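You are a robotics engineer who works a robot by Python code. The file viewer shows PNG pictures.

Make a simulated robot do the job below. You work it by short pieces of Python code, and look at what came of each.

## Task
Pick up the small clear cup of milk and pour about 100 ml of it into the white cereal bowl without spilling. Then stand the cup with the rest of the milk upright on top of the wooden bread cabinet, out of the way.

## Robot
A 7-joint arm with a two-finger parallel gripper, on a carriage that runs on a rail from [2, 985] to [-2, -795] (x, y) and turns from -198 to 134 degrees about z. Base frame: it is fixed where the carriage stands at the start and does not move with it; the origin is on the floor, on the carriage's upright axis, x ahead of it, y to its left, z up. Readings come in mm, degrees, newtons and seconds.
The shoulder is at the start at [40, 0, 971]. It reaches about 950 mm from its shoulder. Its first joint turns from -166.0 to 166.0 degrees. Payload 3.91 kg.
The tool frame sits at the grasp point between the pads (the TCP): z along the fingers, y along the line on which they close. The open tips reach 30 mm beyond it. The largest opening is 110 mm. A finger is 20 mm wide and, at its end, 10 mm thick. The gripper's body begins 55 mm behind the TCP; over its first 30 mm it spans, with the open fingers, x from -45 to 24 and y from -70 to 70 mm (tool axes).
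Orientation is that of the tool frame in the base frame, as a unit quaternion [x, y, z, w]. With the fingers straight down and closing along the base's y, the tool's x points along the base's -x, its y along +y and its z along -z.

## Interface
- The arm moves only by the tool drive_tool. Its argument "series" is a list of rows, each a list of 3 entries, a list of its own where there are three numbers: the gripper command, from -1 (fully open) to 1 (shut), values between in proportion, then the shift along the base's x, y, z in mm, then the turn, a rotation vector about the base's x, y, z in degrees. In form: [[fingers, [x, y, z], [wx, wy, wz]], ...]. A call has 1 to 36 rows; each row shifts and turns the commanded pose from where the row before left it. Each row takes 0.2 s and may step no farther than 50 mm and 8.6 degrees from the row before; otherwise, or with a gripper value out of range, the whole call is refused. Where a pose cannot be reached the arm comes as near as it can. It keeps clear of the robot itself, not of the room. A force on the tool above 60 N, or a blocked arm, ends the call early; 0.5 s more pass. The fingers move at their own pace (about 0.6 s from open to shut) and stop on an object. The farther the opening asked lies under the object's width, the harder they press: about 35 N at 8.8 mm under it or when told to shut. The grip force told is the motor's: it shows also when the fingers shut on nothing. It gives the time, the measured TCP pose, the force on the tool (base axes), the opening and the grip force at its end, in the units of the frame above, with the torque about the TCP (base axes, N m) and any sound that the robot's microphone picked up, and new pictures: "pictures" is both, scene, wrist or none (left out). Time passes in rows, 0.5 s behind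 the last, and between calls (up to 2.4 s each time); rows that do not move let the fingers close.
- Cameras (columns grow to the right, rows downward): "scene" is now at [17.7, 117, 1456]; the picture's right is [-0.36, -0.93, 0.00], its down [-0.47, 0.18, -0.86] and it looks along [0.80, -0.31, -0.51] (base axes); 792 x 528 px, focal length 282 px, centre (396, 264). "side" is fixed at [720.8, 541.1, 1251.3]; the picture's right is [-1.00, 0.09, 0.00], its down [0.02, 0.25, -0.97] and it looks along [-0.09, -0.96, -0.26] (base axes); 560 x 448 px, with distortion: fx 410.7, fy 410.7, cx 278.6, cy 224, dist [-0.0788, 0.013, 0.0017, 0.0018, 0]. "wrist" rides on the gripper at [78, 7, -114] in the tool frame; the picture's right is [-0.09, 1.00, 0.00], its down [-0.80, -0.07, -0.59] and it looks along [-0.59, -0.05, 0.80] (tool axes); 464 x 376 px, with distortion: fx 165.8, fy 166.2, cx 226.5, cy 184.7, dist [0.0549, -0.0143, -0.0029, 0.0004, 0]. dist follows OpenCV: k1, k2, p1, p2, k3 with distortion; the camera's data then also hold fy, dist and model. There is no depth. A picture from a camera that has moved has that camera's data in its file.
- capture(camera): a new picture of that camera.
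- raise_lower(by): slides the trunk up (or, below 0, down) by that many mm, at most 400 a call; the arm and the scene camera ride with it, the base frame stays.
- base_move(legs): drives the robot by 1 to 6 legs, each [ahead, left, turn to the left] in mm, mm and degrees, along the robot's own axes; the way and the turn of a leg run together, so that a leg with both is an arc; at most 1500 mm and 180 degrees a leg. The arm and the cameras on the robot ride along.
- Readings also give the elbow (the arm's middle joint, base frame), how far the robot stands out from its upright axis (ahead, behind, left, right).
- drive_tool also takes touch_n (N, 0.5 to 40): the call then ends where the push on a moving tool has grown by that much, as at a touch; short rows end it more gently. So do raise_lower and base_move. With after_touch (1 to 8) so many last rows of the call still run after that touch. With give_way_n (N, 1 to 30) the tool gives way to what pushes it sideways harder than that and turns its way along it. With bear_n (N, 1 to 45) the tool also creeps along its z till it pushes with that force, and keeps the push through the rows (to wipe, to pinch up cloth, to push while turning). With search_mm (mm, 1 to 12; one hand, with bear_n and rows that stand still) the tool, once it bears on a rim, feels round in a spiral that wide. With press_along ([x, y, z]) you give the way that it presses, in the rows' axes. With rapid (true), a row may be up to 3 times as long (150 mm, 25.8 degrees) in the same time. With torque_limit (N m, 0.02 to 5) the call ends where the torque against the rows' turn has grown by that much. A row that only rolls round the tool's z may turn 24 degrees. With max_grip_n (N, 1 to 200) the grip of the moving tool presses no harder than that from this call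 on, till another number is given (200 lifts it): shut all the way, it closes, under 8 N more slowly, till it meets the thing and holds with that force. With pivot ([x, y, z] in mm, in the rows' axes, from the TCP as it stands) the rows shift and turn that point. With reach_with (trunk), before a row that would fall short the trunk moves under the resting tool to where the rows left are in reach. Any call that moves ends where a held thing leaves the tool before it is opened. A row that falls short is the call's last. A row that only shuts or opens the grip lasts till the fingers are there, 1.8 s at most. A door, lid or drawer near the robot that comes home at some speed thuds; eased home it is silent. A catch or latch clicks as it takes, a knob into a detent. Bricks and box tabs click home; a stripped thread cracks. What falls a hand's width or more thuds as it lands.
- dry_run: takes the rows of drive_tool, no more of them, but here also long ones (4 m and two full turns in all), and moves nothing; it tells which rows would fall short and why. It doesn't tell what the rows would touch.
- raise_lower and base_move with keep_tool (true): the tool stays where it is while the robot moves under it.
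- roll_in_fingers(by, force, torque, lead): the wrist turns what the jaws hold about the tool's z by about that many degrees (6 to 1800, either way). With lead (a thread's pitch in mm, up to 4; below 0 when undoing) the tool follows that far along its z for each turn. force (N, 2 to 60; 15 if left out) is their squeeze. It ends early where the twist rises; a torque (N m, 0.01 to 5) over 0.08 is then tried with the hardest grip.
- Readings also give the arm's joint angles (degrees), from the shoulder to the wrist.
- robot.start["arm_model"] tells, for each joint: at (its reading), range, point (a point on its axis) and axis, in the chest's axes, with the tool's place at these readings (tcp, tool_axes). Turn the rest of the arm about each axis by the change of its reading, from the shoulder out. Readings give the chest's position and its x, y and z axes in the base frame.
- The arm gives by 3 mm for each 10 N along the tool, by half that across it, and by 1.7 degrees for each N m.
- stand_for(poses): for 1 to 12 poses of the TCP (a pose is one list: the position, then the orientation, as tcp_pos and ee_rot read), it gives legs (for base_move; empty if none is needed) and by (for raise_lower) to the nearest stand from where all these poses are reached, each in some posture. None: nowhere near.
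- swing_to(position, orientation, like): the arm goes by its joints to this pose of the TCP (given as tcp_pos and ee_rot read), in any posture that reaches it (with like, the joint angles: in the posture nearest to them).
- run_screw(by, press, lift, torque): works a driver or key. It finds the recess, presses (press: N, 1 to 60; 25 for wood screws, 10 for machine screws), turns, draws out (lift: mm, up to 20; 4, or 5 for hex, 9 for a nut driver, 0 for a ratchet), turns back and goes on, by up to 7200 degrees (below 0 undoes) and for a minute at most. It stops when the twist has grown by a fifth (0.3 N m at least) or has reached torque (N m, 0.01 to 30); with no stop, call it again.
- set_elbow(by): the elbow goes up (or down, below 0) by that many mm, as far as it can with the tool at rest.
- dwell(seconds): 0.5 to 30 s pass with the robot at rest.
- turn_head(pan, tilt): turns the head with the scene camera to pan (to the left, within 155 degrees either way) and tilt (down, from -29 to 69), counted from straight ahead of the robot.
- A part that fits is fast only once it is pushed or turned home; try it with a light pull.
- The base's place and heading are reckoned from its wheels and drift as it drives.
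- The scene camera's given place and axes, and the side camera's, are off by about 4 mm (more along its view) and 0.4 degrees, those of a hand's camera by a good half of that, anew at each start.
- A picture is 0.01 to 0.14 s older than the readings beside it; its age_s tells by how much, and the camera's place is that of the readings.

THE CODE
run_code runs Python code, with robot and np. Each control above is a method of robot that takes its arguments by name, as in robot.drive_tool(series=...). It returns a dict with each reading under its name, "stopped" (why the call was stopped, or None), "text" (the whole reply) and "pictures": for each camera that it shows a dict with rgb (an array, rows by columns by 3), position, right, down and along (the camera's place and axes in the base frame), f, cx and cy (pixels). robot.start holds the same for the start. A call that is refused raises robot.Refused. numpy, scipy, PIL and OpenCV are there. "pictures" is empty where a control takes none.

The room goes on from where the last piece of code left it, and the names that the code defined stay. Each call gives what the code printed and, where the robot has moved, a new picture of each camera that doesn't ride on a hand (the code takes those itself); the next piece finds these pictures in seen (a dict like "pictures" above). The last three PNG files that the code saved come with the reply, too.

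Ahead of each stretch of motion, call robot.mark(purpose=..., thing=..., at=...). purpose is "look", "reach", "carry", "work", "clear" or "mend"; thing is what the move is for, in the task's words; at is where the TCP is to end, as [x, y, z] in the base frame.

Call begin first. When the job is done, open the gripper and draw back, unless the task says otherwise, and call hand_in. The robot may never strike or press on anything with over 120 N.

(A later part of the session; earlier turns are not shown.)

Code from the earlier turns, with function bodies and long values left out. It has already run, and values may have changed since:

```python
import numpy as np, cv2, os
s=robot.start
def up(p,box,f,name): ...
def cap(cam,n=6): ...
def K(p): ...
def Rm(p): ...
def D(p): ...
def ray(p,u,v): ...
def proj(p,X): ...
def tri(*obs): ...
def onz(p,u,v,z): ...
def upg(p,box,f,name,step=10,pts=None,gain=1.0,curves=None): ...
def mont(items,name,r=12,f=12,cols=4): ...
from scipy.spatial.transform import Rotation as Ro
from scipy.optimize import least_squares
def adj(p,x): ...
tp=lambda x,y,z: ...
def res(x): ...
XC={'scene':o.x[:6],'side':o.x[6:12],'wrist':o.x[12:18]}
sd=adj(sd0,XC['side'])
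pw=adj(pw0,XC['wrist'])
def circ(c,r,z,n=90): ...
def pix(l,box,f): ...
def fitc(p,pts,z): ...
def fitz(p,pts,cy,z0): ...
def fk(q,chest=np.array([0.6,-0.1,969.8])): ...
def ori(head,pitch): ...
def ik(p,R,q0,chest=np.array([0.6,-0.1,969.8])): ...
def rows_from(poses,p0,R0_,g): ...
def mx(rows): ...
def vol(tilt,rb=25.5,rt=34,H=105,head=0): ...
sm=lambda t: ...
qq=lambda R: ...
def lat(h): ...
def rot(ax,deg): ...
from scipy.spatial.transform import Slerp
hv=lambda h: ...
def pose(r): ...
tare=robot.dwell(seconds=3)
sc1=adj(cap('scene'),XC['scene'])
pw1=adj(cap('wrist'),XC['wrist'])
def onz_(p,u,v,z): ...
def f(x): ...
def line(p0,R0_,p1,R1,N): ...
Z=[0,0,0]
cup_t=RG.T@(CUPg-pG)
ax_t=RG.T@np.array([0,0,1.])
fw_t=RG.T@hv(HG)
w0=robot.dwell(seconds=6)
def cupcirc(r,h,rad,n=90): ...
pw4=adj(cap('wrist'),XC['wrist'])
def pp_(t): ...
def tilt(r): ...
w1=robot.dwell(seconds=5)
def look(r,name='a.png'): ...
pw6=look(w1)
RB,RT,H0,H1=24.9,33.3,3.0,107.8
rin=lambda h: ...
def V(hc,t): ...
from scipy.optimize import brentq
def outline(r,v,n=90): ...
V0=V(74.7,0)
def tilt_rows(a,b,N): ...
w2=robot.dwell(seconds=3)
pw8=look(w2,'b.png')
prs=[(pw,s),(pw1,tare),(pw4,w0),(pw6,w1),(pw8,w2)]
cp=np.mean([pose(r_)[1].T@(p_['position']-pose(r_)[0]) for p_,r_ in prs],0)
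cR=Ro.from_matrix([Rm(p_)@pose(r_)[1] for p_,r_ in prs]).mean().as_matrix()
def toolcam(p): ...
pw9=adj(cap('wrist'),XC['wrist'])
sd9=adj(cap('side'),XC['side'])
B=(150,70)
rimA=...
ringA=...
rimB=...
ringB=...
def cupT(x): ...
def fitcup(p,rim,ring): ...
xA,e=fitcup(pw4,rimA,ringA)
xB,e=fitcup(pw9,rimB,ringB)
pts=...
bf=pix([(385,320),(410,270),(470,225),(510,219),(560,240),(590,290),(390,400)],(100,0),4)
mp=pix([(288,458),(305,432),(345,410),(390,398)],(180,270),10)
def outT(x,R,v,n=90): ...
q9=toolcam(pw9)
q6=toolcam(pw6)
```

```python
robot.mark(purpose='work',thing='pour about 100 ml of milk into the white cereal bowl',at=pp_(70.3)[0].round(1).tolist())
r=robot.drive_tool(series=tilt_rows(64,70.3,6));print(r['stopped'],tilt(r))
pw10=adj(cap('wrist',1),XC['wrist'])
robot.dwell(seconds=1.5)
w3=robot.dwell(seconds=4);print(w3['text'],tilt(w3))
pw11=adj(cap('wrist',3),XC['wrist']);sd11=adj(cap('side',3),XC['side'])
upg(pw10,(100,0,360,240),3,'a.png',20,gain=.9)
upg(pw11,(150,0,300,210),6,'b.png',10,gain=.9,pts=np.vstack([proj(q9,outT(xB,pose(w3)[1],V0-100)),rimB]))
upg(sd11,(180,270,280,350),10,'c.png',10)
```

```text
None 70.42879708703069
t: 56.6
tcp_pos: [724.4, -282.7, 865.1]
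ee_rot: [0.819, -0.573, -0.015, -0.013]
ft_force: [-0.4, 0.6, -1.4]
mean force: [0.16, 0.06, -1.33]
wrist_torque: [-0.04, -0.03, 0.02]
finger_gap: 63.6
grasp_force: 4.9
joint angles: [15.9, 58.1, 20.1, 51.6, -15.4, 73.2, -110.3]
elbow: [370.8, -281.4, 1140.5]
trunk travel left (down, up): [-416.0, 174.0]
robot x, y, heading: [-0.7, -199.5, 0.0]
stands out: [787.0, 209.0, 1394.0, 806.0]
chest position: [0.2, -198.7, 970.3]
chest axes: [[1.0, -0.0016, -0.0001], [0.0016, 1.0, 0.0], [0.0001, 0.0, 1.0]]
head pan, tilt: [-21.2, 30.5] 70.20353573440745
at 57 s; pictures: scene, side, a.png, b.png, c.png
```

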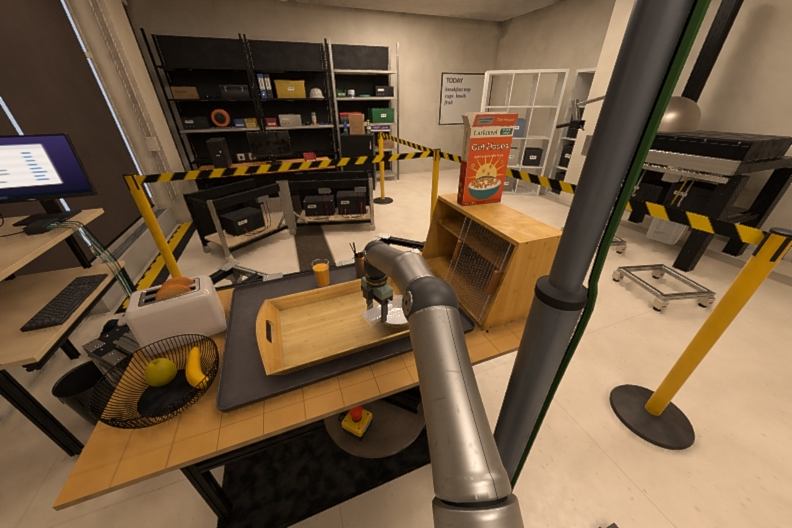

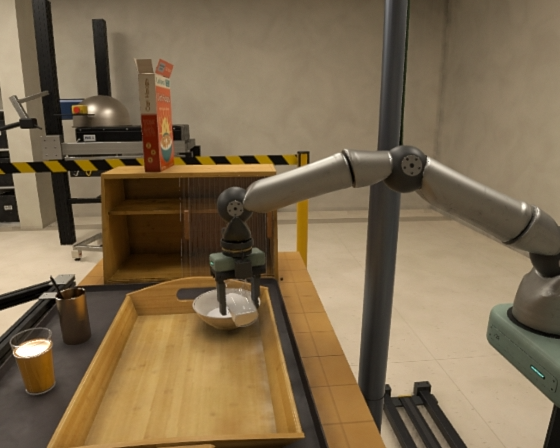

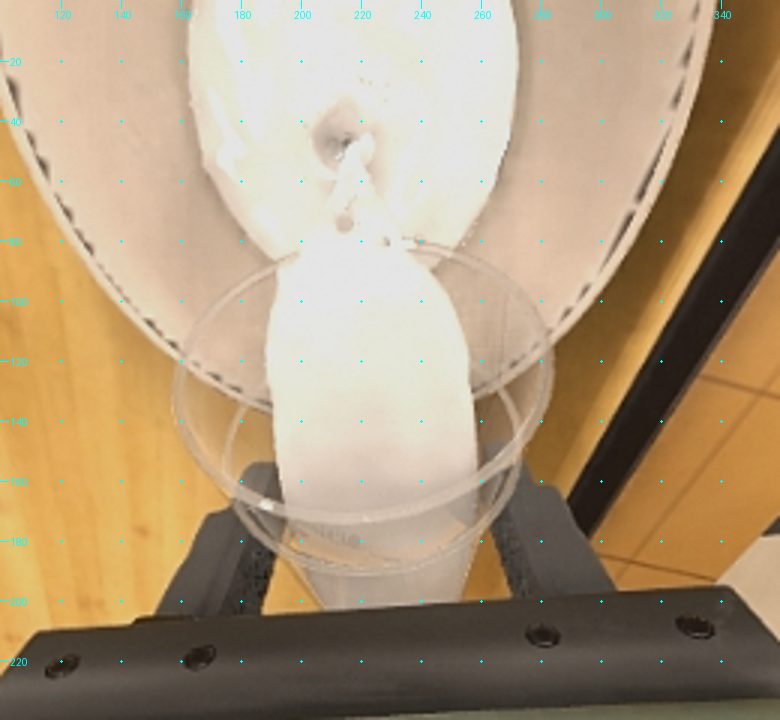

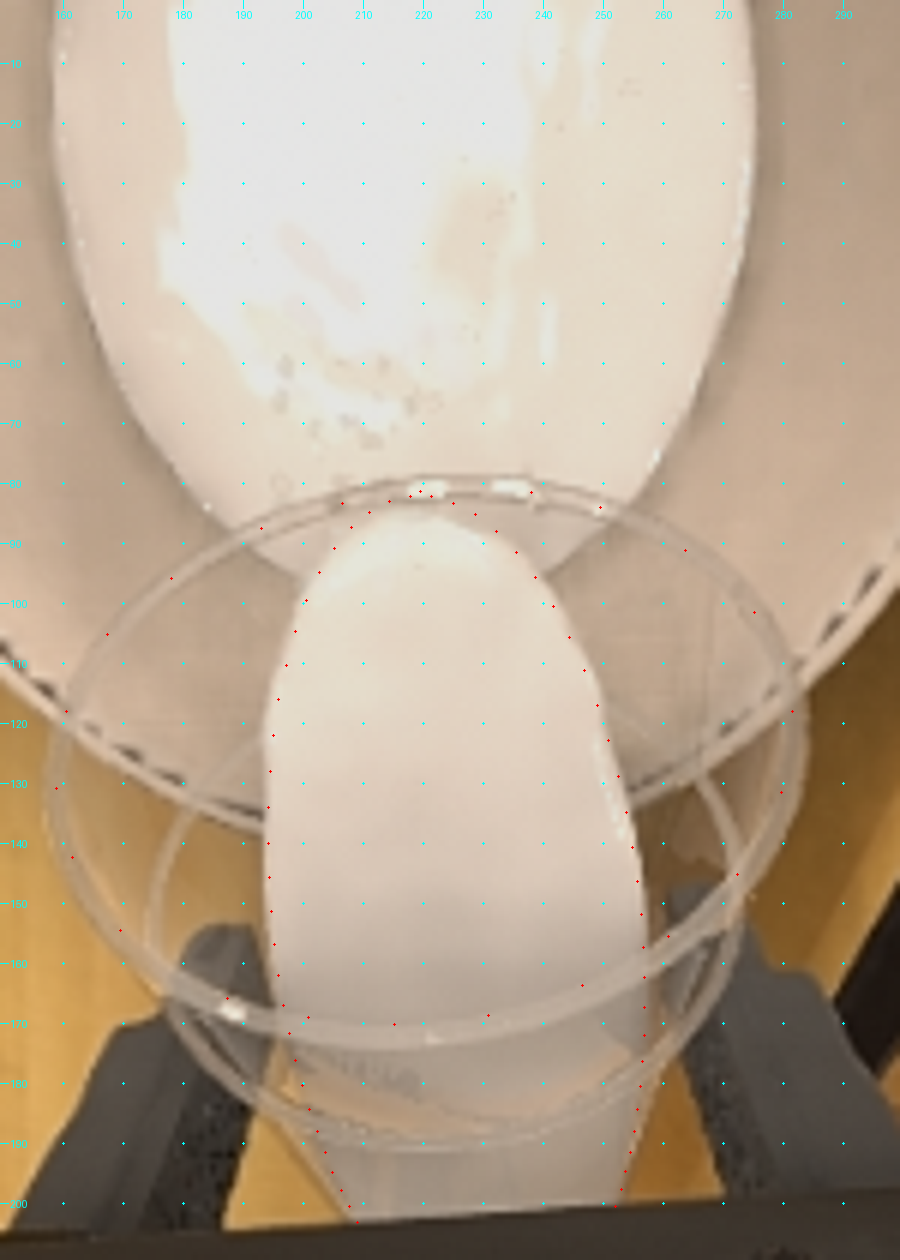

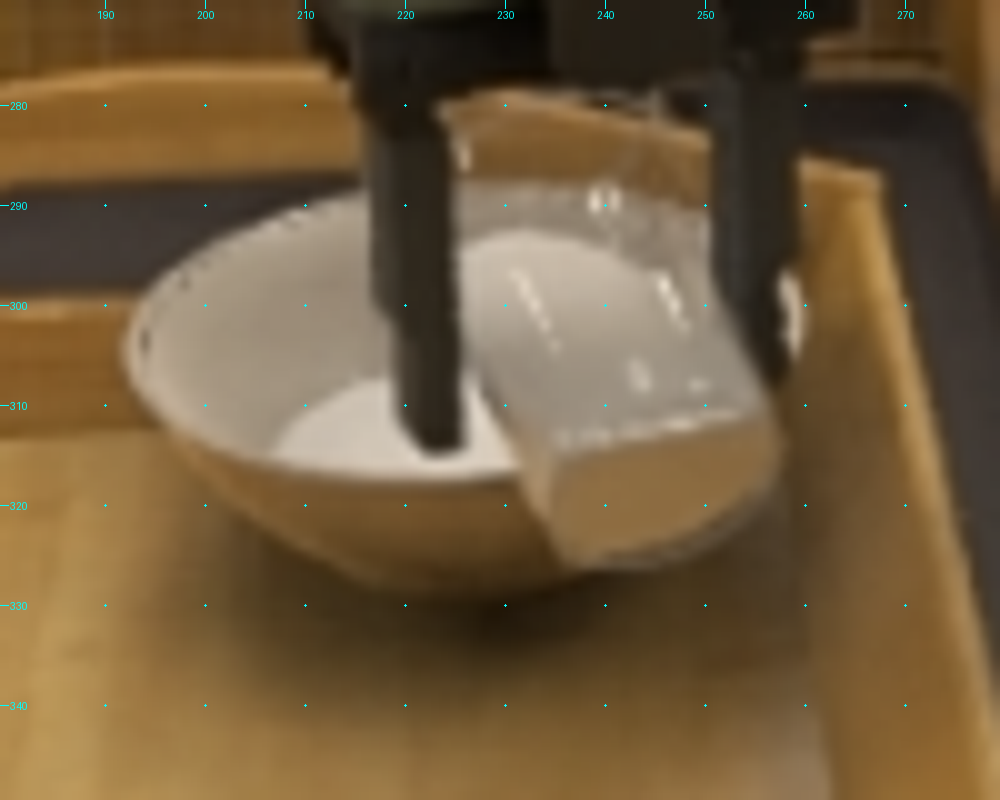

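```python
B=(150,0)
rimC=pix([(55,790),(66,710),(107,634),(171,577),(261,527),(342,502),(425,490),(515,488),(600,505),(685,547),(755,608),(796,715),(788,795),(738,887),(660,955),(580,996),(490,1028),(400,1038),(310,1030),(232,1011),(120,940),(72,865)],B,6)
ringC=pix([(180,820),(156,890),(152,940),(705,785),(733,850),(730,940),(695,1012),(600,1093),(520,1130),(420,1145),(340,1135),(260,1100),(200,1045)],B,6)
xC,e=fitcup(pw11,rimC,ringC);tC=np.degrees(np.arccos((pose(w3)[1]@cupT(xC)[1])[2]));print(xC.round(2),e,tC,V0-V(H1-RT*np.tan(np.radians(tC)),tC))
pts=pix([(53,20),(55,130),(78,270),(125,390),(200,500),(290,575),(560,570),(640,495),(705,375),(745,250),(756,120),(750,20)],B,6)
mp=pix([(268,452),(290,420),(330,392),(385,378)],(180,270),10)
for z in(777,779,781,783):
    P=np.array([onz_(sd11,u,v,z) for u,v in mp]);print(z,fitc(pw11,pts,z),np.hypot(P[:,0]-753.7,P[:,1]+367.6).round(1))
fr=lambda a,b,h:np.pi*h/3*(a*a+a*b+b*b)/1000
# level line on the cup's bottom in the side view
p,R=pose(w3);c,a_,f_=cupT(xC)
an=np.linspace(0,2*np.pi,60)[:,None]
bot=(c+27*(np.cos(an)*f_+np.sin(an)*np.cross(a_,f_)))@R.T+p
upg(sd11,(215,280,270,335),16,'c.png',10,pts=np.vstack([proj(sd11,outT(xC,R,V0-95,200)@R.T+p),proj(sd11,bot)]))
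```

```text
[0.19 0.56 1.18 3.84] 0.3319035089741946 66.36644742342132 95.64819221827113
777 (array([ 753.8, -362.6,   49.3]), np.float64(0.31)) [50.  50.7 51.9 49.3]
779 (array([ 753.8, -362.6,   48.8]), np.float64(0.3)) [49.3 48.7 48.9 45.7]
781 (array([ 753.7, -362.5,   48.3]), np.float64(0.3)) [48.9 47.  46.  42.1]
783 (array([ 753.6, -362.5,   47.8]), np.float64(0.29)) [48.9 45.6 43.3 38.6]
at 57 s; pictures: c.png
```

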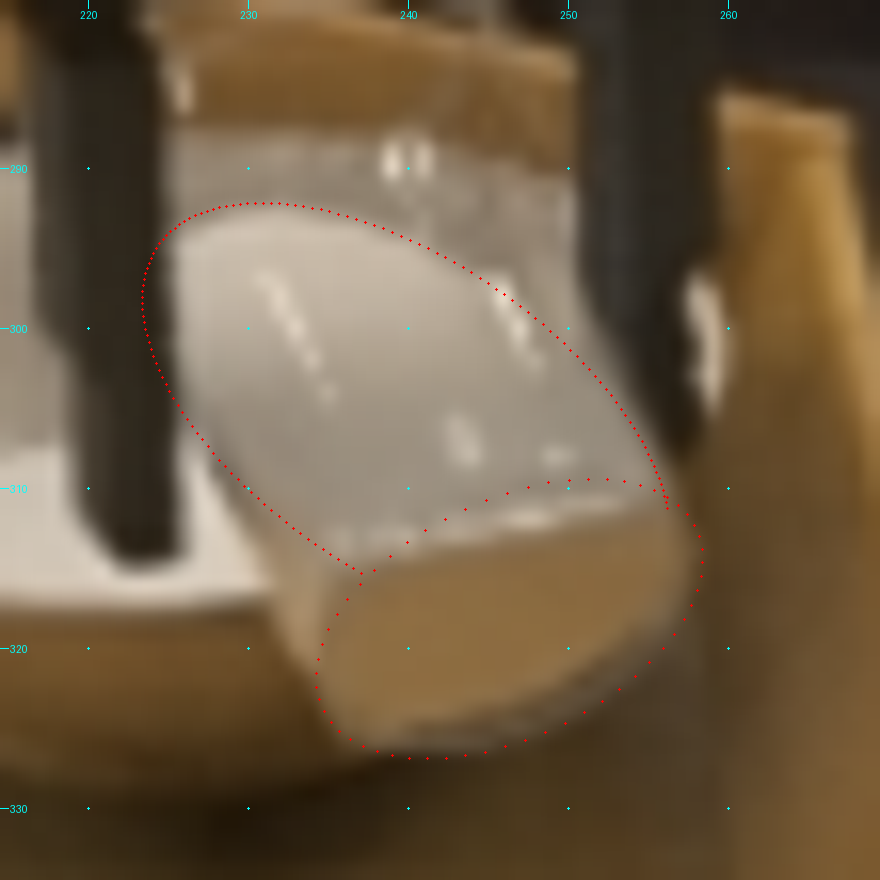

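```python
robot.mark(purpose='work',thing='pour about 100 ml of milk into the white cereal bowl',at=pp_(71.7)[0].round(1).tolist())
r=robot.drive_tool(series=tilt_rows(70.3,71.7,2)+[[1,Z,Z]]*14);print(r['stopped'],tilt(r),r.get('mean force'))
r12=r;pw12=adj(cap('wrist',1),XC['wrist'])
upg(pw12,(150,0,300,210),6,'a.png',10,gain=.9,pts=np.vstack([rimC,pts]))
UP=np.array([712,-265,1000.]);N=22;poses=[]
for i in range(1,N+1):
    t=71.7+(4-71.7)*sm(i/N);p,R=pp_(t);b=sm((i-4)/(N-4));poses.append((p*(1-b)+UP*b,R))
rows=rows_from(poses,*pp_(71.7),1);print(mx(rows));t=robot.dry_run(series=rows)['text'];print(t);assert 'every row' in t
robot.mark(purpose='carry',thing='cup with the rest of the milk',at=UP.tolist())
r=robot.drive_tool(series=rows);print(r['text'])
w4=robot.dwell(seconds=6);print(w4['mean force'])
pw13=adj(cap('wrist',4),XC['wrist']);sd13=adj(cap('side',4),XC['side']);sc13=adj(cap('scene',4),XC['scene'])
upg(pw13,(150,70,300,210),7,'b.png',10,gain=.9,pts=np.vstack([proj(q9,outT(xC,pose(w4)[1],V0-100)),rimC]))
upg(sd13,(170,210,290,370),6,'c.png',10)
```

```text
None 71.6032074129576 [-0.08, 0.0, -1.25]
(np.float64(13.264974915178973), np.float64(4.603193087903847))
every row is in reach
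t: 66.1
tcp_pos: [711.2, -264.4, 999.5]
ee_rot: [0.697, -0.485, 0.434, 0.3]
ft_force: [1.1, 0.3, -1.5]
wrist_torque: [-0.01, 0.01, -0.01]
finger_gap: 63.6
grasp_force: 5.6
joint angles: [-17.6, 42.6, -12.5, 76.3, -62.9, 64.3, -69.9]
elbow: [312.0, -122.0, 1224.1]
joints allow a turn about the tool's z of: [310.0, -100.0]
trunk travel left (down, up): [-416.0, 174.0]
robot x, y, heading: [-0.7, -199.5, 0.0]
stands out: [763.0, 209.0, 1394.0, 806.0]
chest position: [0.2, -198.7, 970.4]
chest axes: [[1.0, -0.0016, -0.0001], [0.0016, 1.0, 0.0], [0.0001, 0.0, 1.0]]
head pan, tilt: [-21.2, 30.5]
[0.08, -0.05, -1.28]
at 72 s; pictures: scene, side, a.png, b.png, c.png
```

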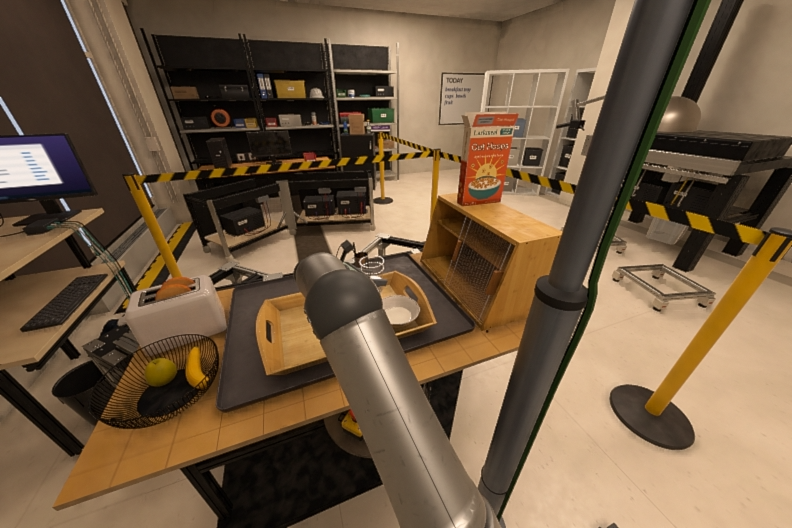

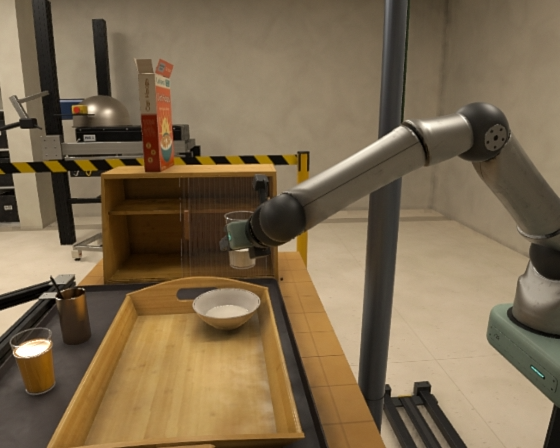

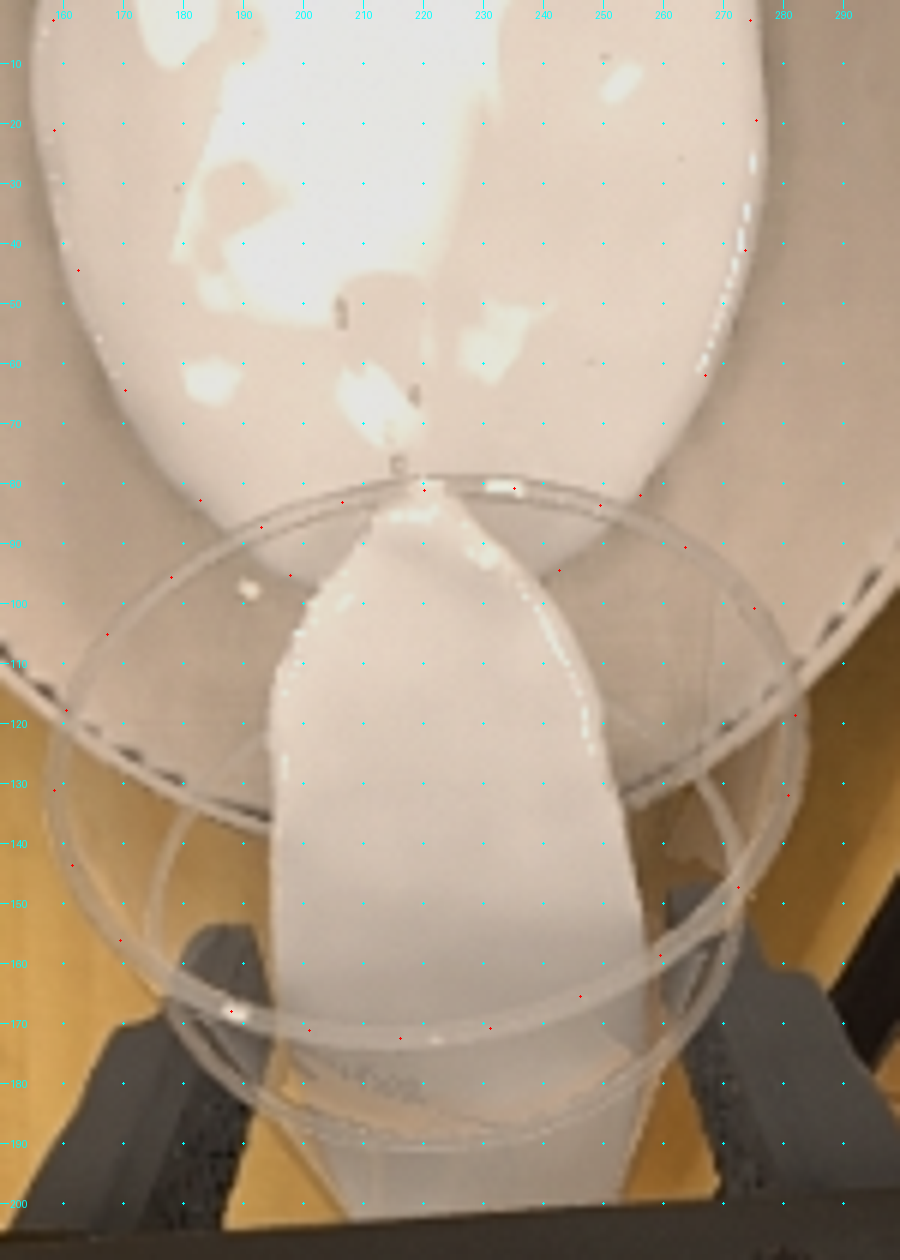

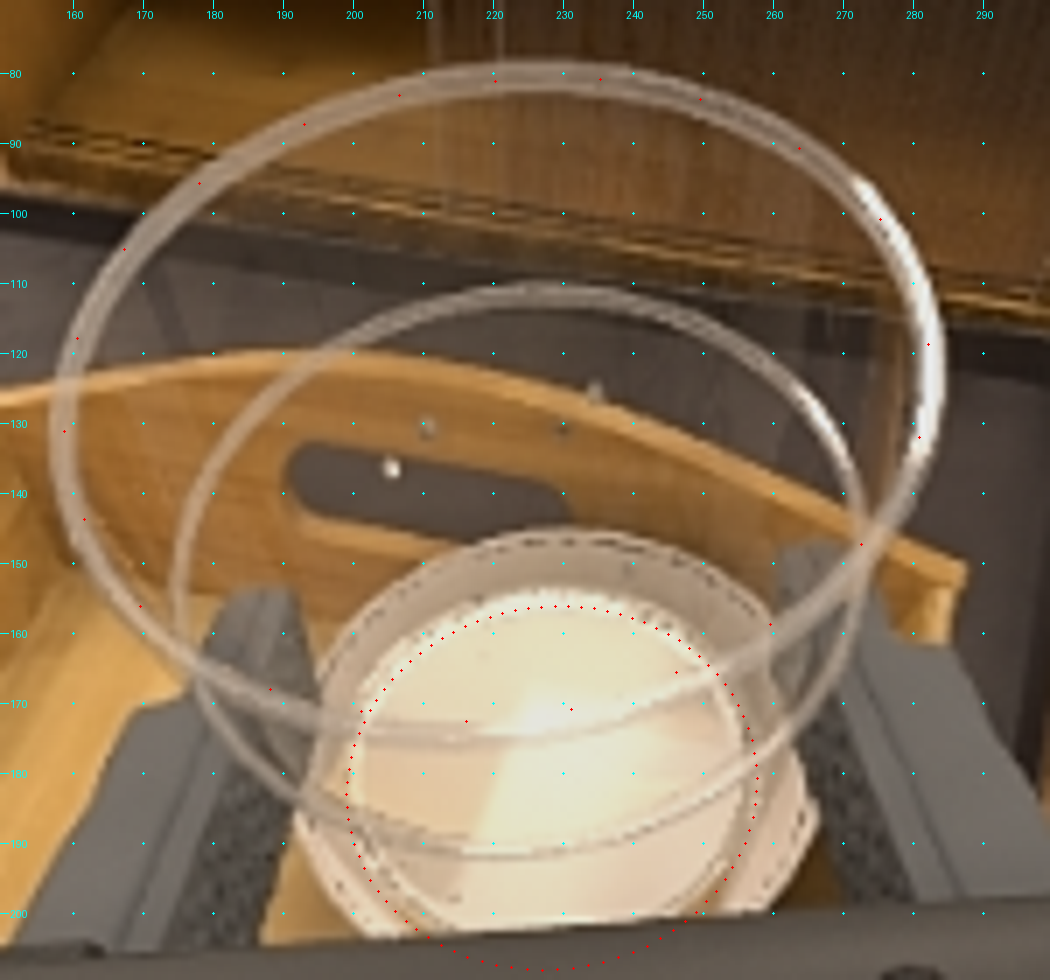

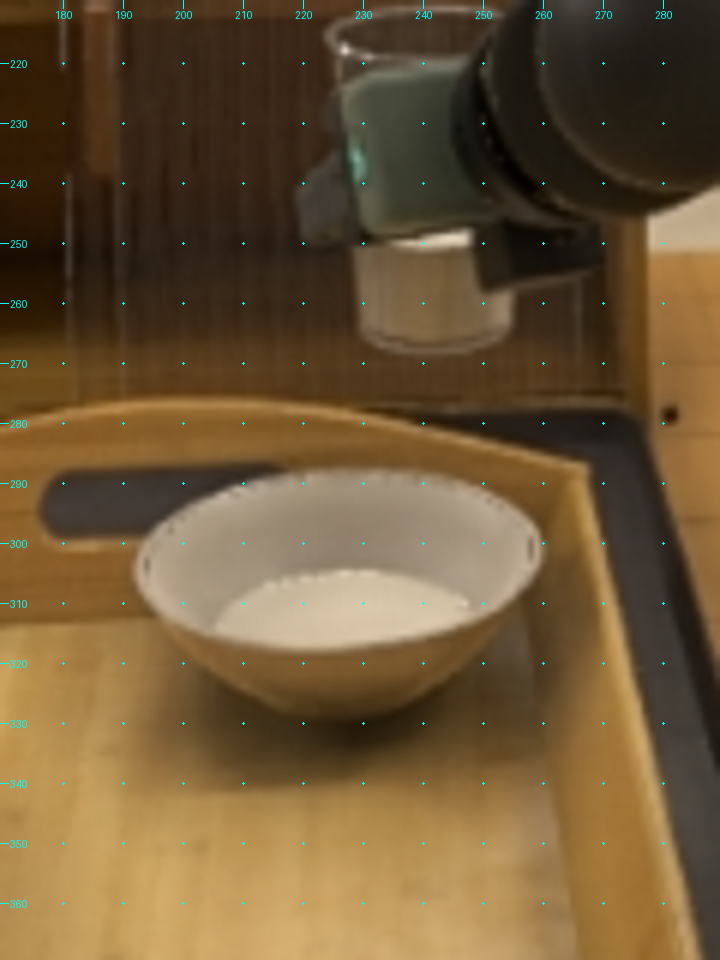

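```python
B=(150,70)
rimD=pix([(63,432),(76,338),(123,248),(198,181),(303,122),(398,92),(495,78),(600,77),(700,99),(800,146),(881,218),(932,344),(922,440),(870,550),(775,634),(680,685),(575,724),(466,738),(360,730),(270,705),(135,615),(80,525)],B,7)
ringD=pix([(540,295),(420,315),(300,373),(215,465),(180,560),(650,305),(740,345),(825,425),(858,520),(845,650),(790,738),(700,803),(600,842),(500,854),(400,843),(300,795),(225,715)],B,7)
xD,e=fitcup(pw13,rimD,ringD);p,R=pose(w4);cD,aD,fD=cupT(xD);print(xD.round(2),e,R@aD)
def level(x,pts):
    c,a,_=cupT(x)
    def f(y):
        cc=c+y[0]*a;r=[]
        for u,v in pts:
            o,d=ray(q9,u,v);P=o+d*((cc-o)@a)/(d@a);r.append(np.linalg.norm(P-cc)-y[1])
        return r
    o=least_squares(f,[50,28]);return o.x.round(1),np.sqrt(2*o.cost/len(o.fun)).round(2),round(V(o.x[0],0),1)
mD=pix([(550,588),(470,603),(400,648),(360,710),(346,780),(355,850),(385,905),(630,597),(700,640),(745,700),(759,770),(745,850),(710,905)],B,7)
mA=pix([(560,402),(440,415),(340,470),(270,550),(240,640),(262,730),(350,810),(500,847),(620,828),(740,758),(805,660),(817,590),(780,500),(690,428)],B,7)
print('now',level(xD,mD),'before',level(xA,mA))
mp=pix([(215,625),(240,597),(290,577),(345,570),(400,574),(445,589),(470,608)],(170,210),6)
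print('bowl',fitz(sd13,mp,-367.6,780))
upg(sc13,(510,250,620,340),8,'a.png',10,gain=1.5)
upg(sd13,(215,205,270,275),14,'b.png',5,pts=np.vstack([proj(sd13,outT(xD,R,V0-100,60)@R.T+p),proj(sd13,(cD+27*(np.cos(an)*fD+np.sin(an)*np.cross(aD,fD)))@R.T+p)]))
```

```text
[0.42 0.74 1.28 5.39] 0.38104826271184844 [-0.00781851  0.01868556  0.99979484]
now (array([38.7, 28.3]), np.float64(0.46), np.float64(77.9)) before (array([74.5, 30.4]), np.float64(0.26), np.float64(173.9))
bowl (array([ 910.5, 1250.7,  931.7]), np.float64(0.0))
at 72 s; pictures: a.png, b.png
```

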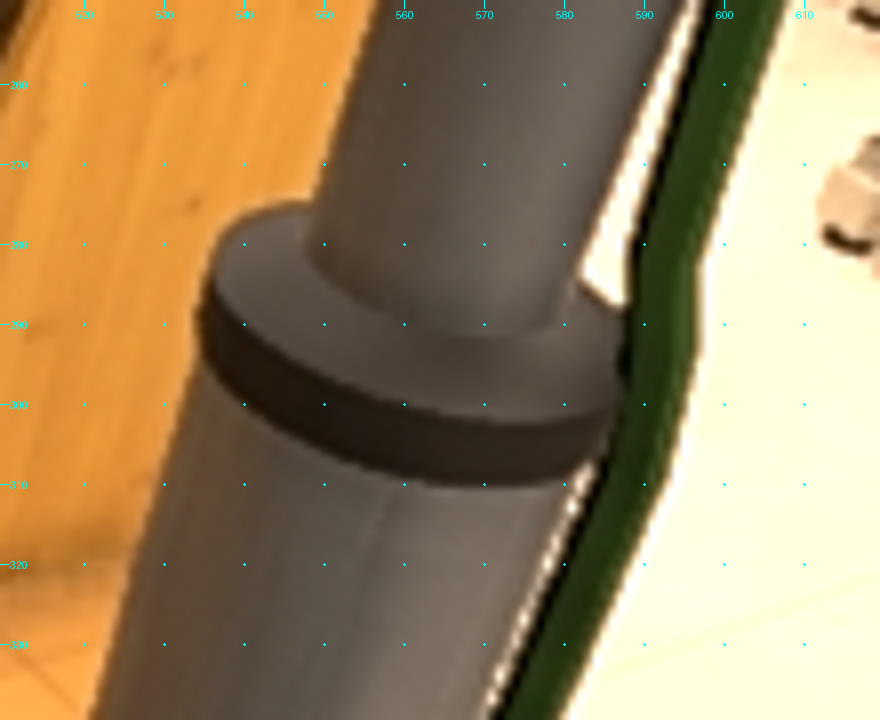

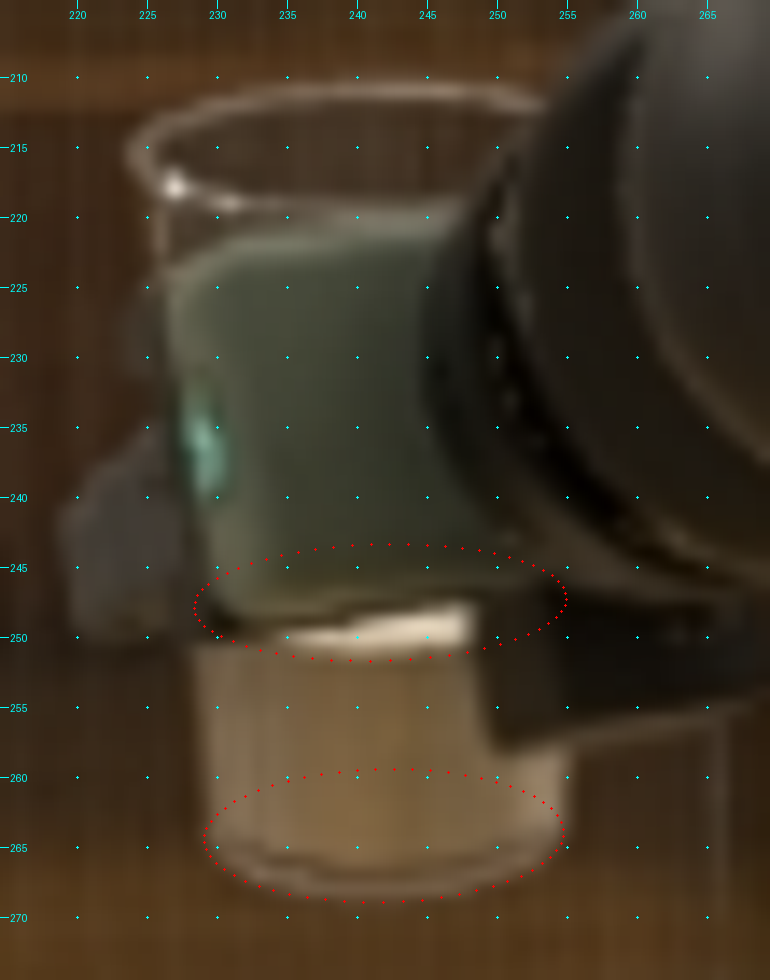

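```python
POLE,e=tri((sc13,561.5,288.5),(sc1,632.5,268.5),(sd,387.5,154));print(POLE,e)
# orientation that stands the cup upright, heading -74
def upright(R,a): 
    v=np.cross(R@a,[0,0,1]);return Ro.from_rotvec(v/np.linalg.norm(v)*np.arcsin(np.linalg.norm(v))).as_matrix()@R
RC=rot([0,0,1],-4)@upright(pose(w4)[1],aD)
SPOT=np.array([695,-792,1081.]);PL=SPOT-RC@cD;print(PL)
MID=np.array([700,-640,1185.])
q=np.array(w4['joint angles']);ch=np.array([0.2,-198.7,970.4+165]);p0=pose(w4)[0]+[0,0,165]
for p,R in line(p0,pose(w4)[1],MID,RC,10)+line(MID,RC,PL,RC,6):
    q,e=ik(p,R,q,ch);J=fk(q,ch)[2];L_=np.vstack([np.linspace(J[1],J[3],30),np.linspace(J[3],J[5],30)])
    print(p.round(),q.round(),J[3].round(),np.linalg.norm(L_[:,:2]-POLE[:2],axis=1).min().round())
robot.mark(purpose='carry',thing='cup with the rest of the milk',at=PL.round(1).tolist())
r=robot.raise_lower(by=165);print(r['text'])
p,R=pose(r);assert r['stopped'] is None and p[2]>1150
rows=rows_from(line(p,R,MID,RC,18),p,R,1);t=robot.dry_run(series=rows+rows_from([(PL,RC)],MID,RC,1))['text'];print(t);assert 'every row' in t
r=robot.drive_tool(series=rows);print(r['text'])
pw14=adj(cap('wrist',2),XC['wrist'])
cab=np.array([[603,-704,1081],[1131,-715,1081],[1126,-897,1081],[596.5,-887,1081],[603,-704,1081]]);cabl=np.vstack([np.linspace(cab[i],cab[i+1],40) for i in range(4)])
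upg(pw14,(0,0,464,260),3,'a.png',20,gain=.9,pts=np.vstack([proj(pw14,cabl),proj(pw14,circ(SPOT,27,1081,30)),rimD]))
```

```text
[ 315.5 -531.9 1146.7] [0.6, 0.6, 0.9]
[ 693.34222117 -783.50275553 1137.16969128]
[ 711. -275. 1165.] [-17.  42. -13.  77. -63.  63. -70.] [ 312. -125. 1393.] 394.0
[ 710. -303. 1166.] [-15.  41. -13.  78. -64.  61. -71.] [ 312. -136. 1396.] 386.0
[ 709. -345. 1169.] [-11.  41. -14.  79. -64.  58. -72.] [ 313. -153. 1399.] 374.0
[ 707. -397. 1172.] [ -7.  41. -15.  79. -65.  54. -74.] [ 315. -174. 1399.] 354.0
[ 706. -452. 1175.] [ -2.  41. -16.  77. -65.  50. -76.] [ 319. -198. 1396.] 325.0
[ 704. -508. 1178.] [  3.  43. -16.  74. -64.  47. -80.] [ 324. -224. 1390.] 294.0
[ 702. -559. 1181.] [  8.  45. -15.  70. -62.  44. -84.] [ 329. -251. 1380.] 264.0
[ 701. -601. 1183.] [ 13.  47. -14.  65. -61.  43. -89.] [ 332. -276. 1369.] 239.0
[ 700. -629. 1184.] [ 16.  49. -13.  61. -59.  42. -92.] [ 335. -293. 1359.] 221.0
[ 700. -640. 1185.] [ 17.  49. -13.  60. -59.  42. -93.] [ 335. -300. 1355.] 214.0
[ 700. -651. 1181.] [ 18.  50. -13.  58. -58.  41. -94.] [ 337. -306. 1350.] 208.0
[ 698. -677. 1173.] [ 21.  53. -12.  55. -57.  40. -96.] [ 340. -323. 1336.] 192.0
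[ 697. -712. 1161.] [ 25.  56. -10.  50. -56.  39. -99.] [ 343. -347. 1315.] 171.0
[ 695. -746. 1150.] [  29.   61.   -8.   42.  -54.   39. -104.] [ 345. -372. 1287.] 149.0
[ 694. -773. 1141.] [  32.   66.   -6.   34.  -53.   40. -109.] [ 345. -393. 1258.] 131.0
[ 693. -784. 1137.] [  33.   68.   -5.   30.  -52.   41. -111.] [ 345. -401. 1243.] 124.0
t: 74.5
tcp_pos: [710.3, -264.7, 1163.5]
ee_rot: [0.698, -0.485, 0.433, 0.3]
ft_force: [0.3, -1.1, -1.3]
wrist_torque: [-0.01, -0.01, 0.02]
finger_gap: 63.6
grasp_force: 5.7
joint angles: [-17.5, 42.6, -12.3, 76.6, -63.0, 64.4, -69.7]
elbow: [310.4, -120.8, 1393.2]
trunk travel left (down, up): [-581.0, 9.0]
robot x, y, heading: [-0.7, -199.5, 0.0]
stands out: [762.0, 209.0, 1394.0, 806.0]
chest position: [0.4, -198.7, 1136.9]
chest axes: [[1.0, -0.0016, 0.0], [0.0016, 1.0, 0.0], [0.0, 0.0, 1.0]]
head pan, tilt: [-21.2, 30.5]
every row is in reach
t: 78.5
tcp_pos: [701.3, -639.2, 1185.2]
ee_rot: [0.684, -0.513, 0.418, 0.309]
ft_force: [0.5, -1.0, -1.5]
wrist_torque: [0.0, 0.02, -0.01]
finger_gap: 63.6
grasp_force: 5.3
joint angles: [16.9, 49.4, -13.4, 59.5, -58.0, 41.6, -93.1]
elbow: [336.1, -302.5, 1353.7]
joints allow a turn about the tool's z of: [320.0, -80.0]
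trunk travel left (down, up): [-581.0, 9.0]
robot x, y, heading: [-0.7, -199.5, 0.0]
stands out: [751.0, 209.0, 1394.0, 806.0]
chest position: [0.4, -198.8, 1136.7]
chest axes: [[1.0, -0.0016, -0.0001], [0.0016, 1.0, 0.0001], [0.0001, -0.0001, 1.0]]
head pan, tilt: [-21.2, 30.5]
at 79 s; pictures: scene, side, a.png
```

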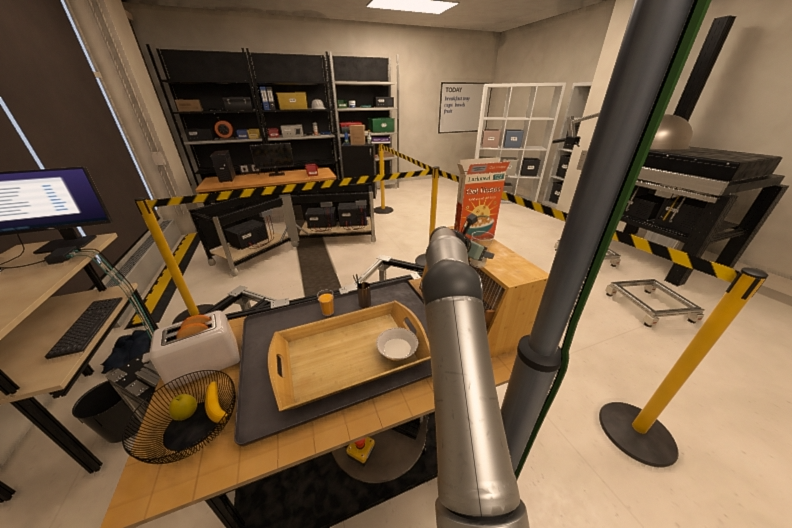

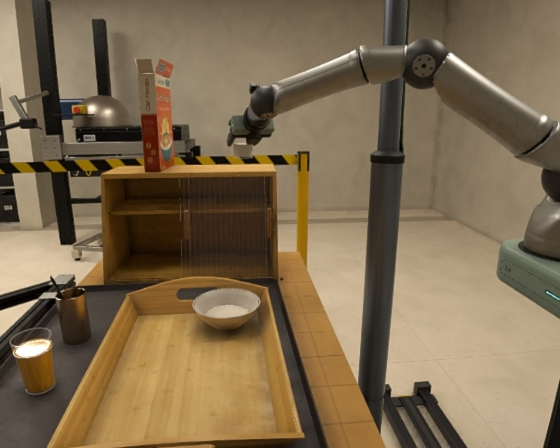

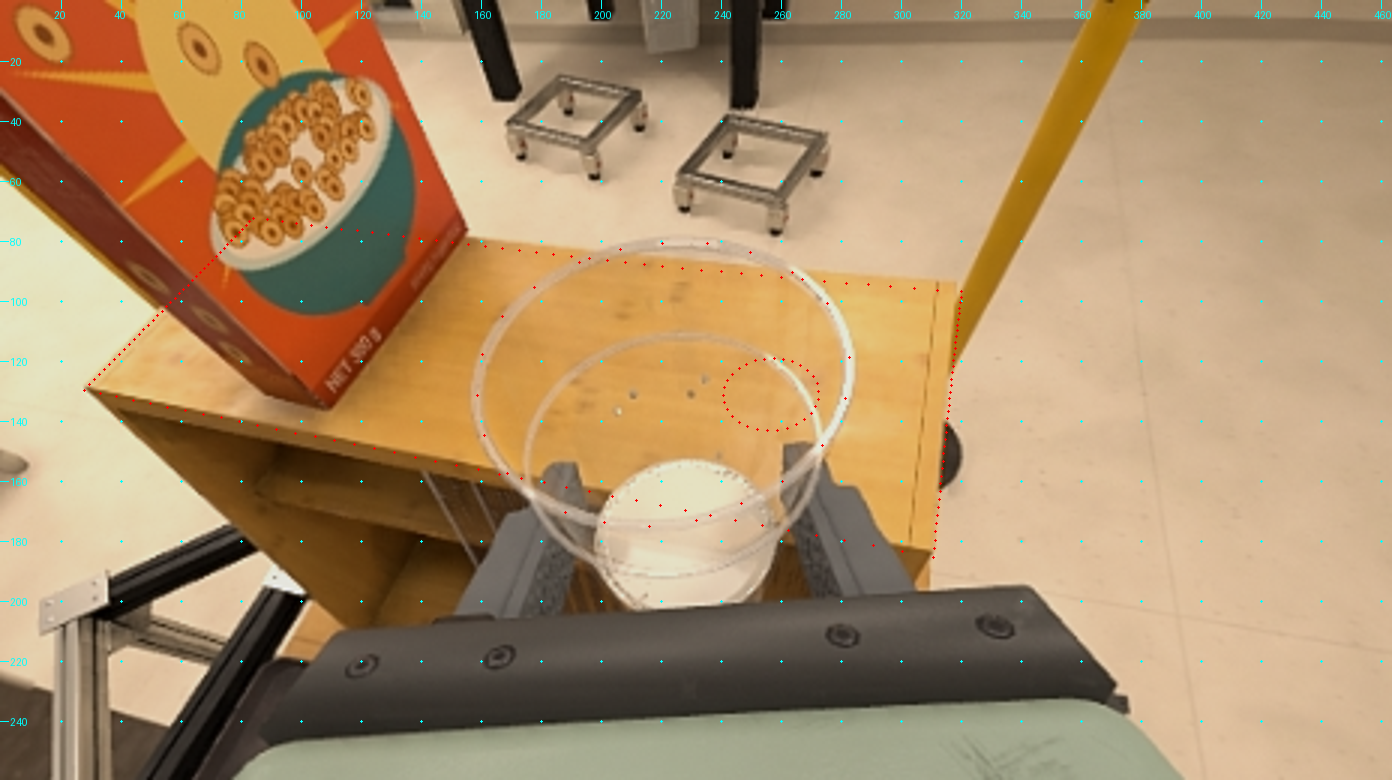

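```python
SPOT=np.array([690,-788,1082.]);RC2=rot(lat(-74),-0.3)@RC;PL=SPOT-RC@cD
p,R=pose(r);E=PL+[0,0,12];N=14;sl=Slerp([0,1],Ro.from_matrix([R,RC2]));poses=[]
for i in range(1,N+1):
    u=sm(i/N);C=np.array([E[0],E[1],1182]);poses.append(((1-u)**2*p+2*u*(1-u)*C+u*u*E,sl(u).as_matrix()))
robot.mark(purpose='carry',thing='cup with the rest of the milk',at=PL.round(1).tolist())
r=robot.drive_tool(series=rows_from(poses,p,R,1));print(E,r['text'])
assert r['stopped'] is None
r=robot.drive_tool(series=[[1,[0,0,-1.2],Z]]*17,touch_n=2);print(PL,r['text'])
w5=robot.dwell(seconds=1);print(w5['mean force'],w5['tcp_pos'])
pw15=adj(cap('wrist',2),XC['wrist']);sd15=adj(cap('side',3),XC['side'])
upg(pw15,(100,20,360,260),4,'a.png',20,gain=.9,pts=np.vstack([proj(pw15,cabl),rimD]))
upg(sd15,(200,110,300,190),10,'b.png',10)
```

```text
[ 688.34222117 -779.50275553 1150.16969128] t: 81.6
tcp_pos: [687.8, -780.9, 1150.4]
ee_rot: [0.682, -0.512, 0.418, 0.313]
ft_force: [-0.5, 0.8, -1.6]
wrist_torque: [-0.02, -0.01, -0.02]
finger_gap: 63.6
grasp_force: 5.4
joint angles: [32.1, 65.6, -7.1, 32.9, -51.0, 40.5, -110.3]
elbow: [343.3, -395.5, 1259.7]
joints allow a turn about the tool's z of: [300.0, -60.0]
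trunk travel left (down, up): [-581.0, 9.0]
robot x, y, heading: [-0.7, -199.5, 0.0]
stands out: [739.0, 209.0, 1394.0, 806.0]
chest position: [0.4, -198.7, 1136.7]
chest axes: [[1.0, -0.0016, -0.0001], [0.0016, 1.0, 0.0], [0.0001, 0.0, 1.0]]
head pan, tilt: [-21.2, 30.5]
[ 688.34222117 -779.50275553 1138.16969128] t: 84.9
tcp_pos: [688.3, -780.5, 1137.7]
ee_rot: [0.681, -0.513, 0.417, 0.314]
ft_force: [1.3, -0.1, -0.1]
wrist_torque: [0.02, 0.03, -0.01]
finger_gap: 63.6
grasp_force: 5.4
joint angles: [31.7, 66.0, -8.1, 34.4, -51.7, 39.1, -108.3]
elbow: [344.7, -394.0, 1257.8]
joints allow a turn about the tool's z of: [300.0, -60.0]
trunk travel left (down, up): [-581.0, 9.0]
robot x, y, heading: [-0.7, -199.5, 0.0]
stands out: [739.0, 209.0, 1394.0, 806.0]
chest position: [0.4, -198.7, 1136.7]
chest axes: [[1.0, -0.0015, 0.0], [0.0015, 1.0, 0.0], [0.0, 0.0, 1.0]]
head pan, tilt: [-21.2, 30.5]
stopped in row 14: the force on the tool changed by as much as was asked; the commanded pose now lies on the row's line, as far along as the tool got
[0.44, 0.22, -0.29] [688.3, -780.6, 1137.7]
at 86 s; pictures: scene, side, a.png, b.png
```

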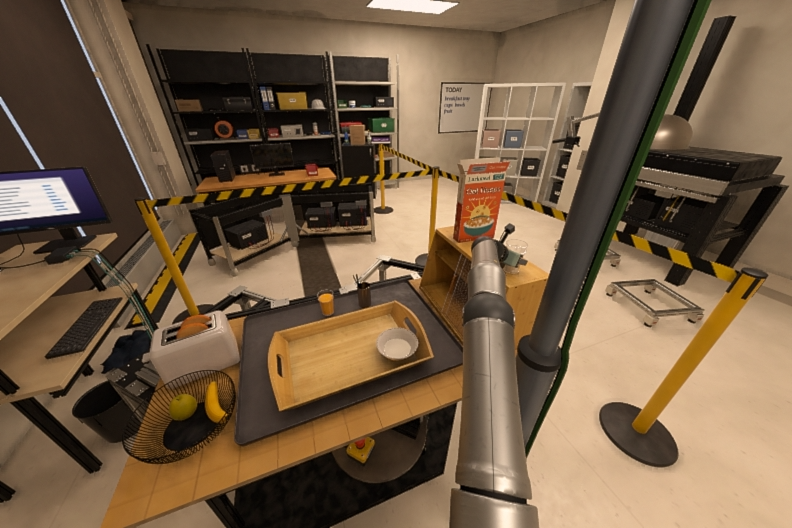

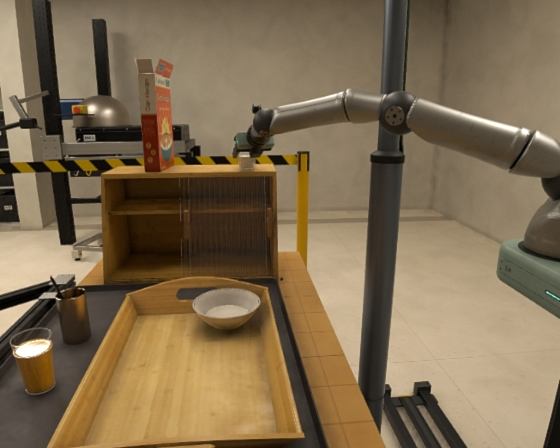

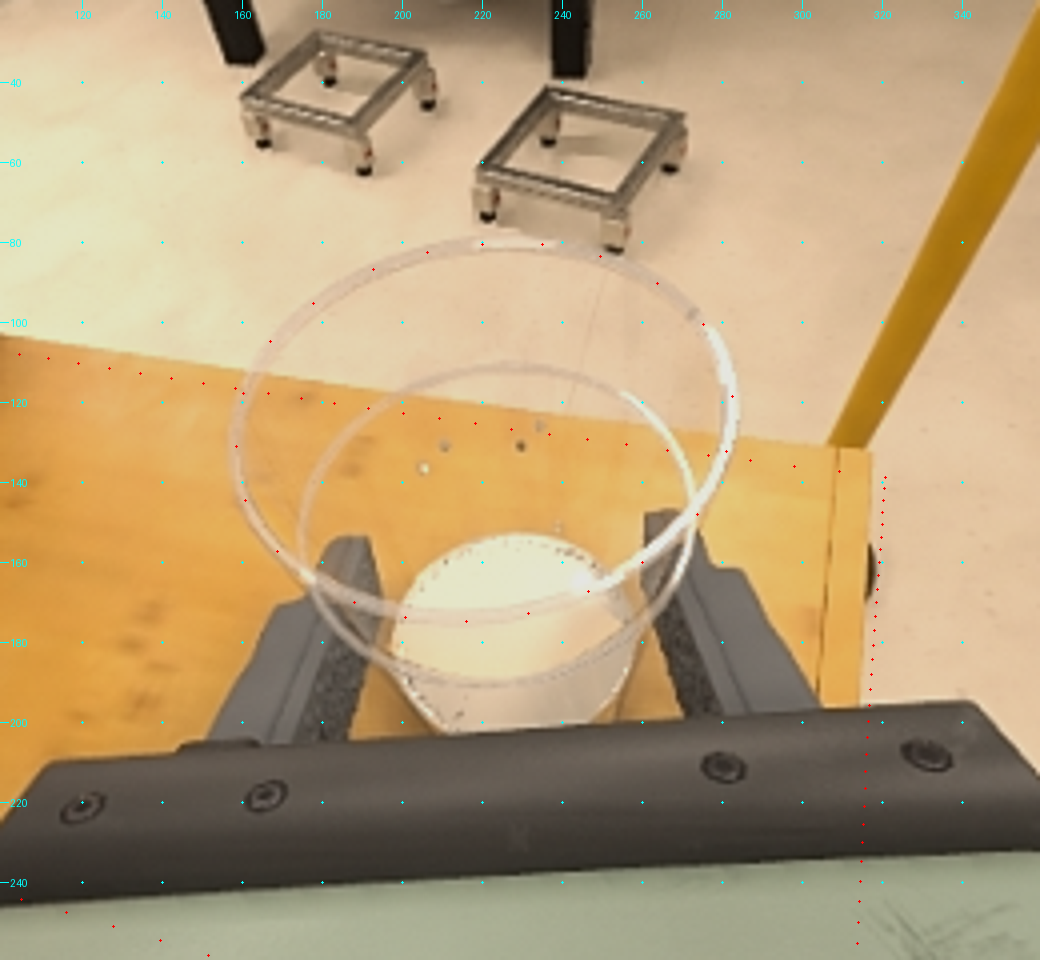

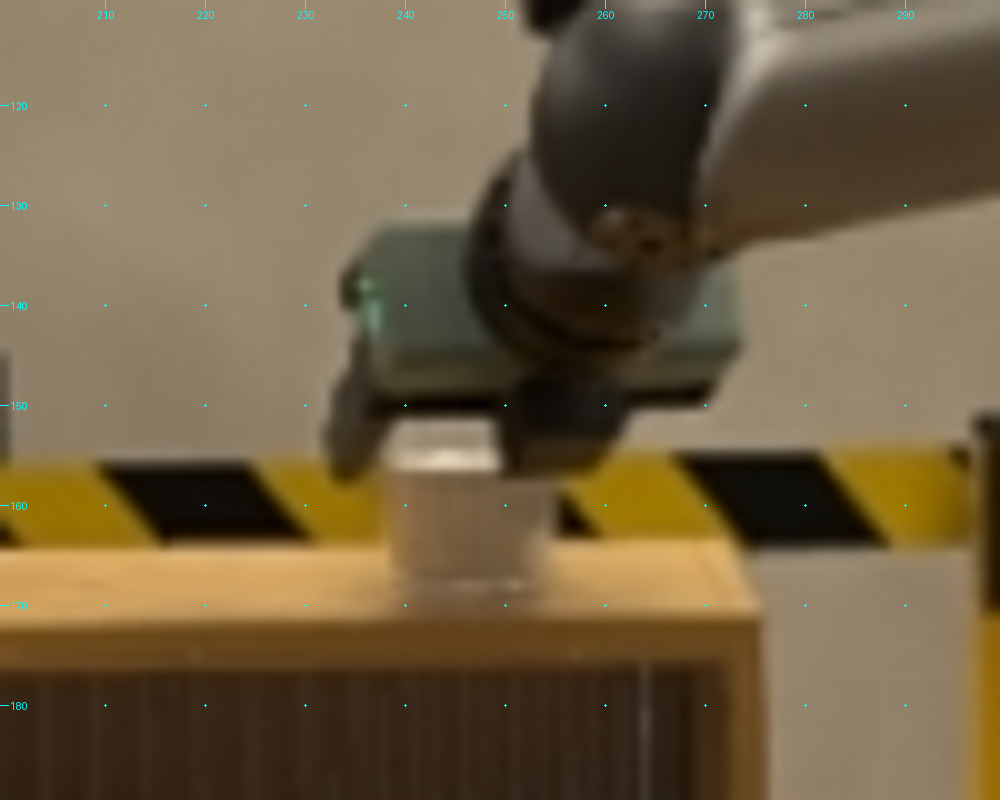

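```python
p,R=pose(w5);END=p-175*hv(-74)+[10,0,75]
robot.mark(purpose='clear',thing='cup with the rest of the milk',at=END.round(1).tolist())
r=robot.drive_tool(series=[[-1,Z,Z]]);print(r['finger_gap'],r['stopped'])
assert r['finger_gap']>100
N=12;C=p-85*hv(-74)+[0,0,35]
poses=[((1-u)**2*p+2*u*(1-u)*C+u*u*END,R) for u in sm(np.arange(1,N+1)/N)]
r=robot.drive_tool(series=rows_from(poses,p,R,-1));print(r['text'])
pw16=adj(cap('wrist',2),XC['wrist']);sd16=adj(cap('side',4),XC['side']);sc16=adj(cap('scene',4),XC['scene'])
upg(pw16,(60,20,380,240),3,'a.png',0,gain=.9)
upg(sd16,(0,110,330,448),3,'b.png',0)
upg(sc16,(240,150,570,430),4,'c.png',0)
```

```text
110.2 None
t: 89.6
tcp_pos: [650.3, -611.9, 1212.4]
ee_rot: [0.681, -0.513, 0.418, 0.314]
ft_force: [0.0, -0.3, -0.6]
wrist_torque: [0.01, 0.03, 0.01]
finger_gap: 110.2
grasp_force: 0.1
joint angles: [11.2, 38.9, -19.2, 75.7, -61.6, 38.7, -87.0]
elbow: [299.0, -264.0, 1406.6]
joints allow a turn about the tool's z of: [330.0, -90.0]
trunk travel left (down, up): [-581.0, 9.0]
robot x, y, heading: [-0.7, -199.5, 0.0]
stands out: [722.0, 209.0, 1394.0, 806.0]
chest position: [0.3, -198.7, 1136.7]
chest axes: [[1.0, -0.0016, 0.0], [0.0016, 1.0, 0.0], [0.0, 0.0, 1.0]]
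head pan, tilt: [-21.2, 30.5]
at 90 s; pictures: scene, side, a.png, b.png, c.png
```

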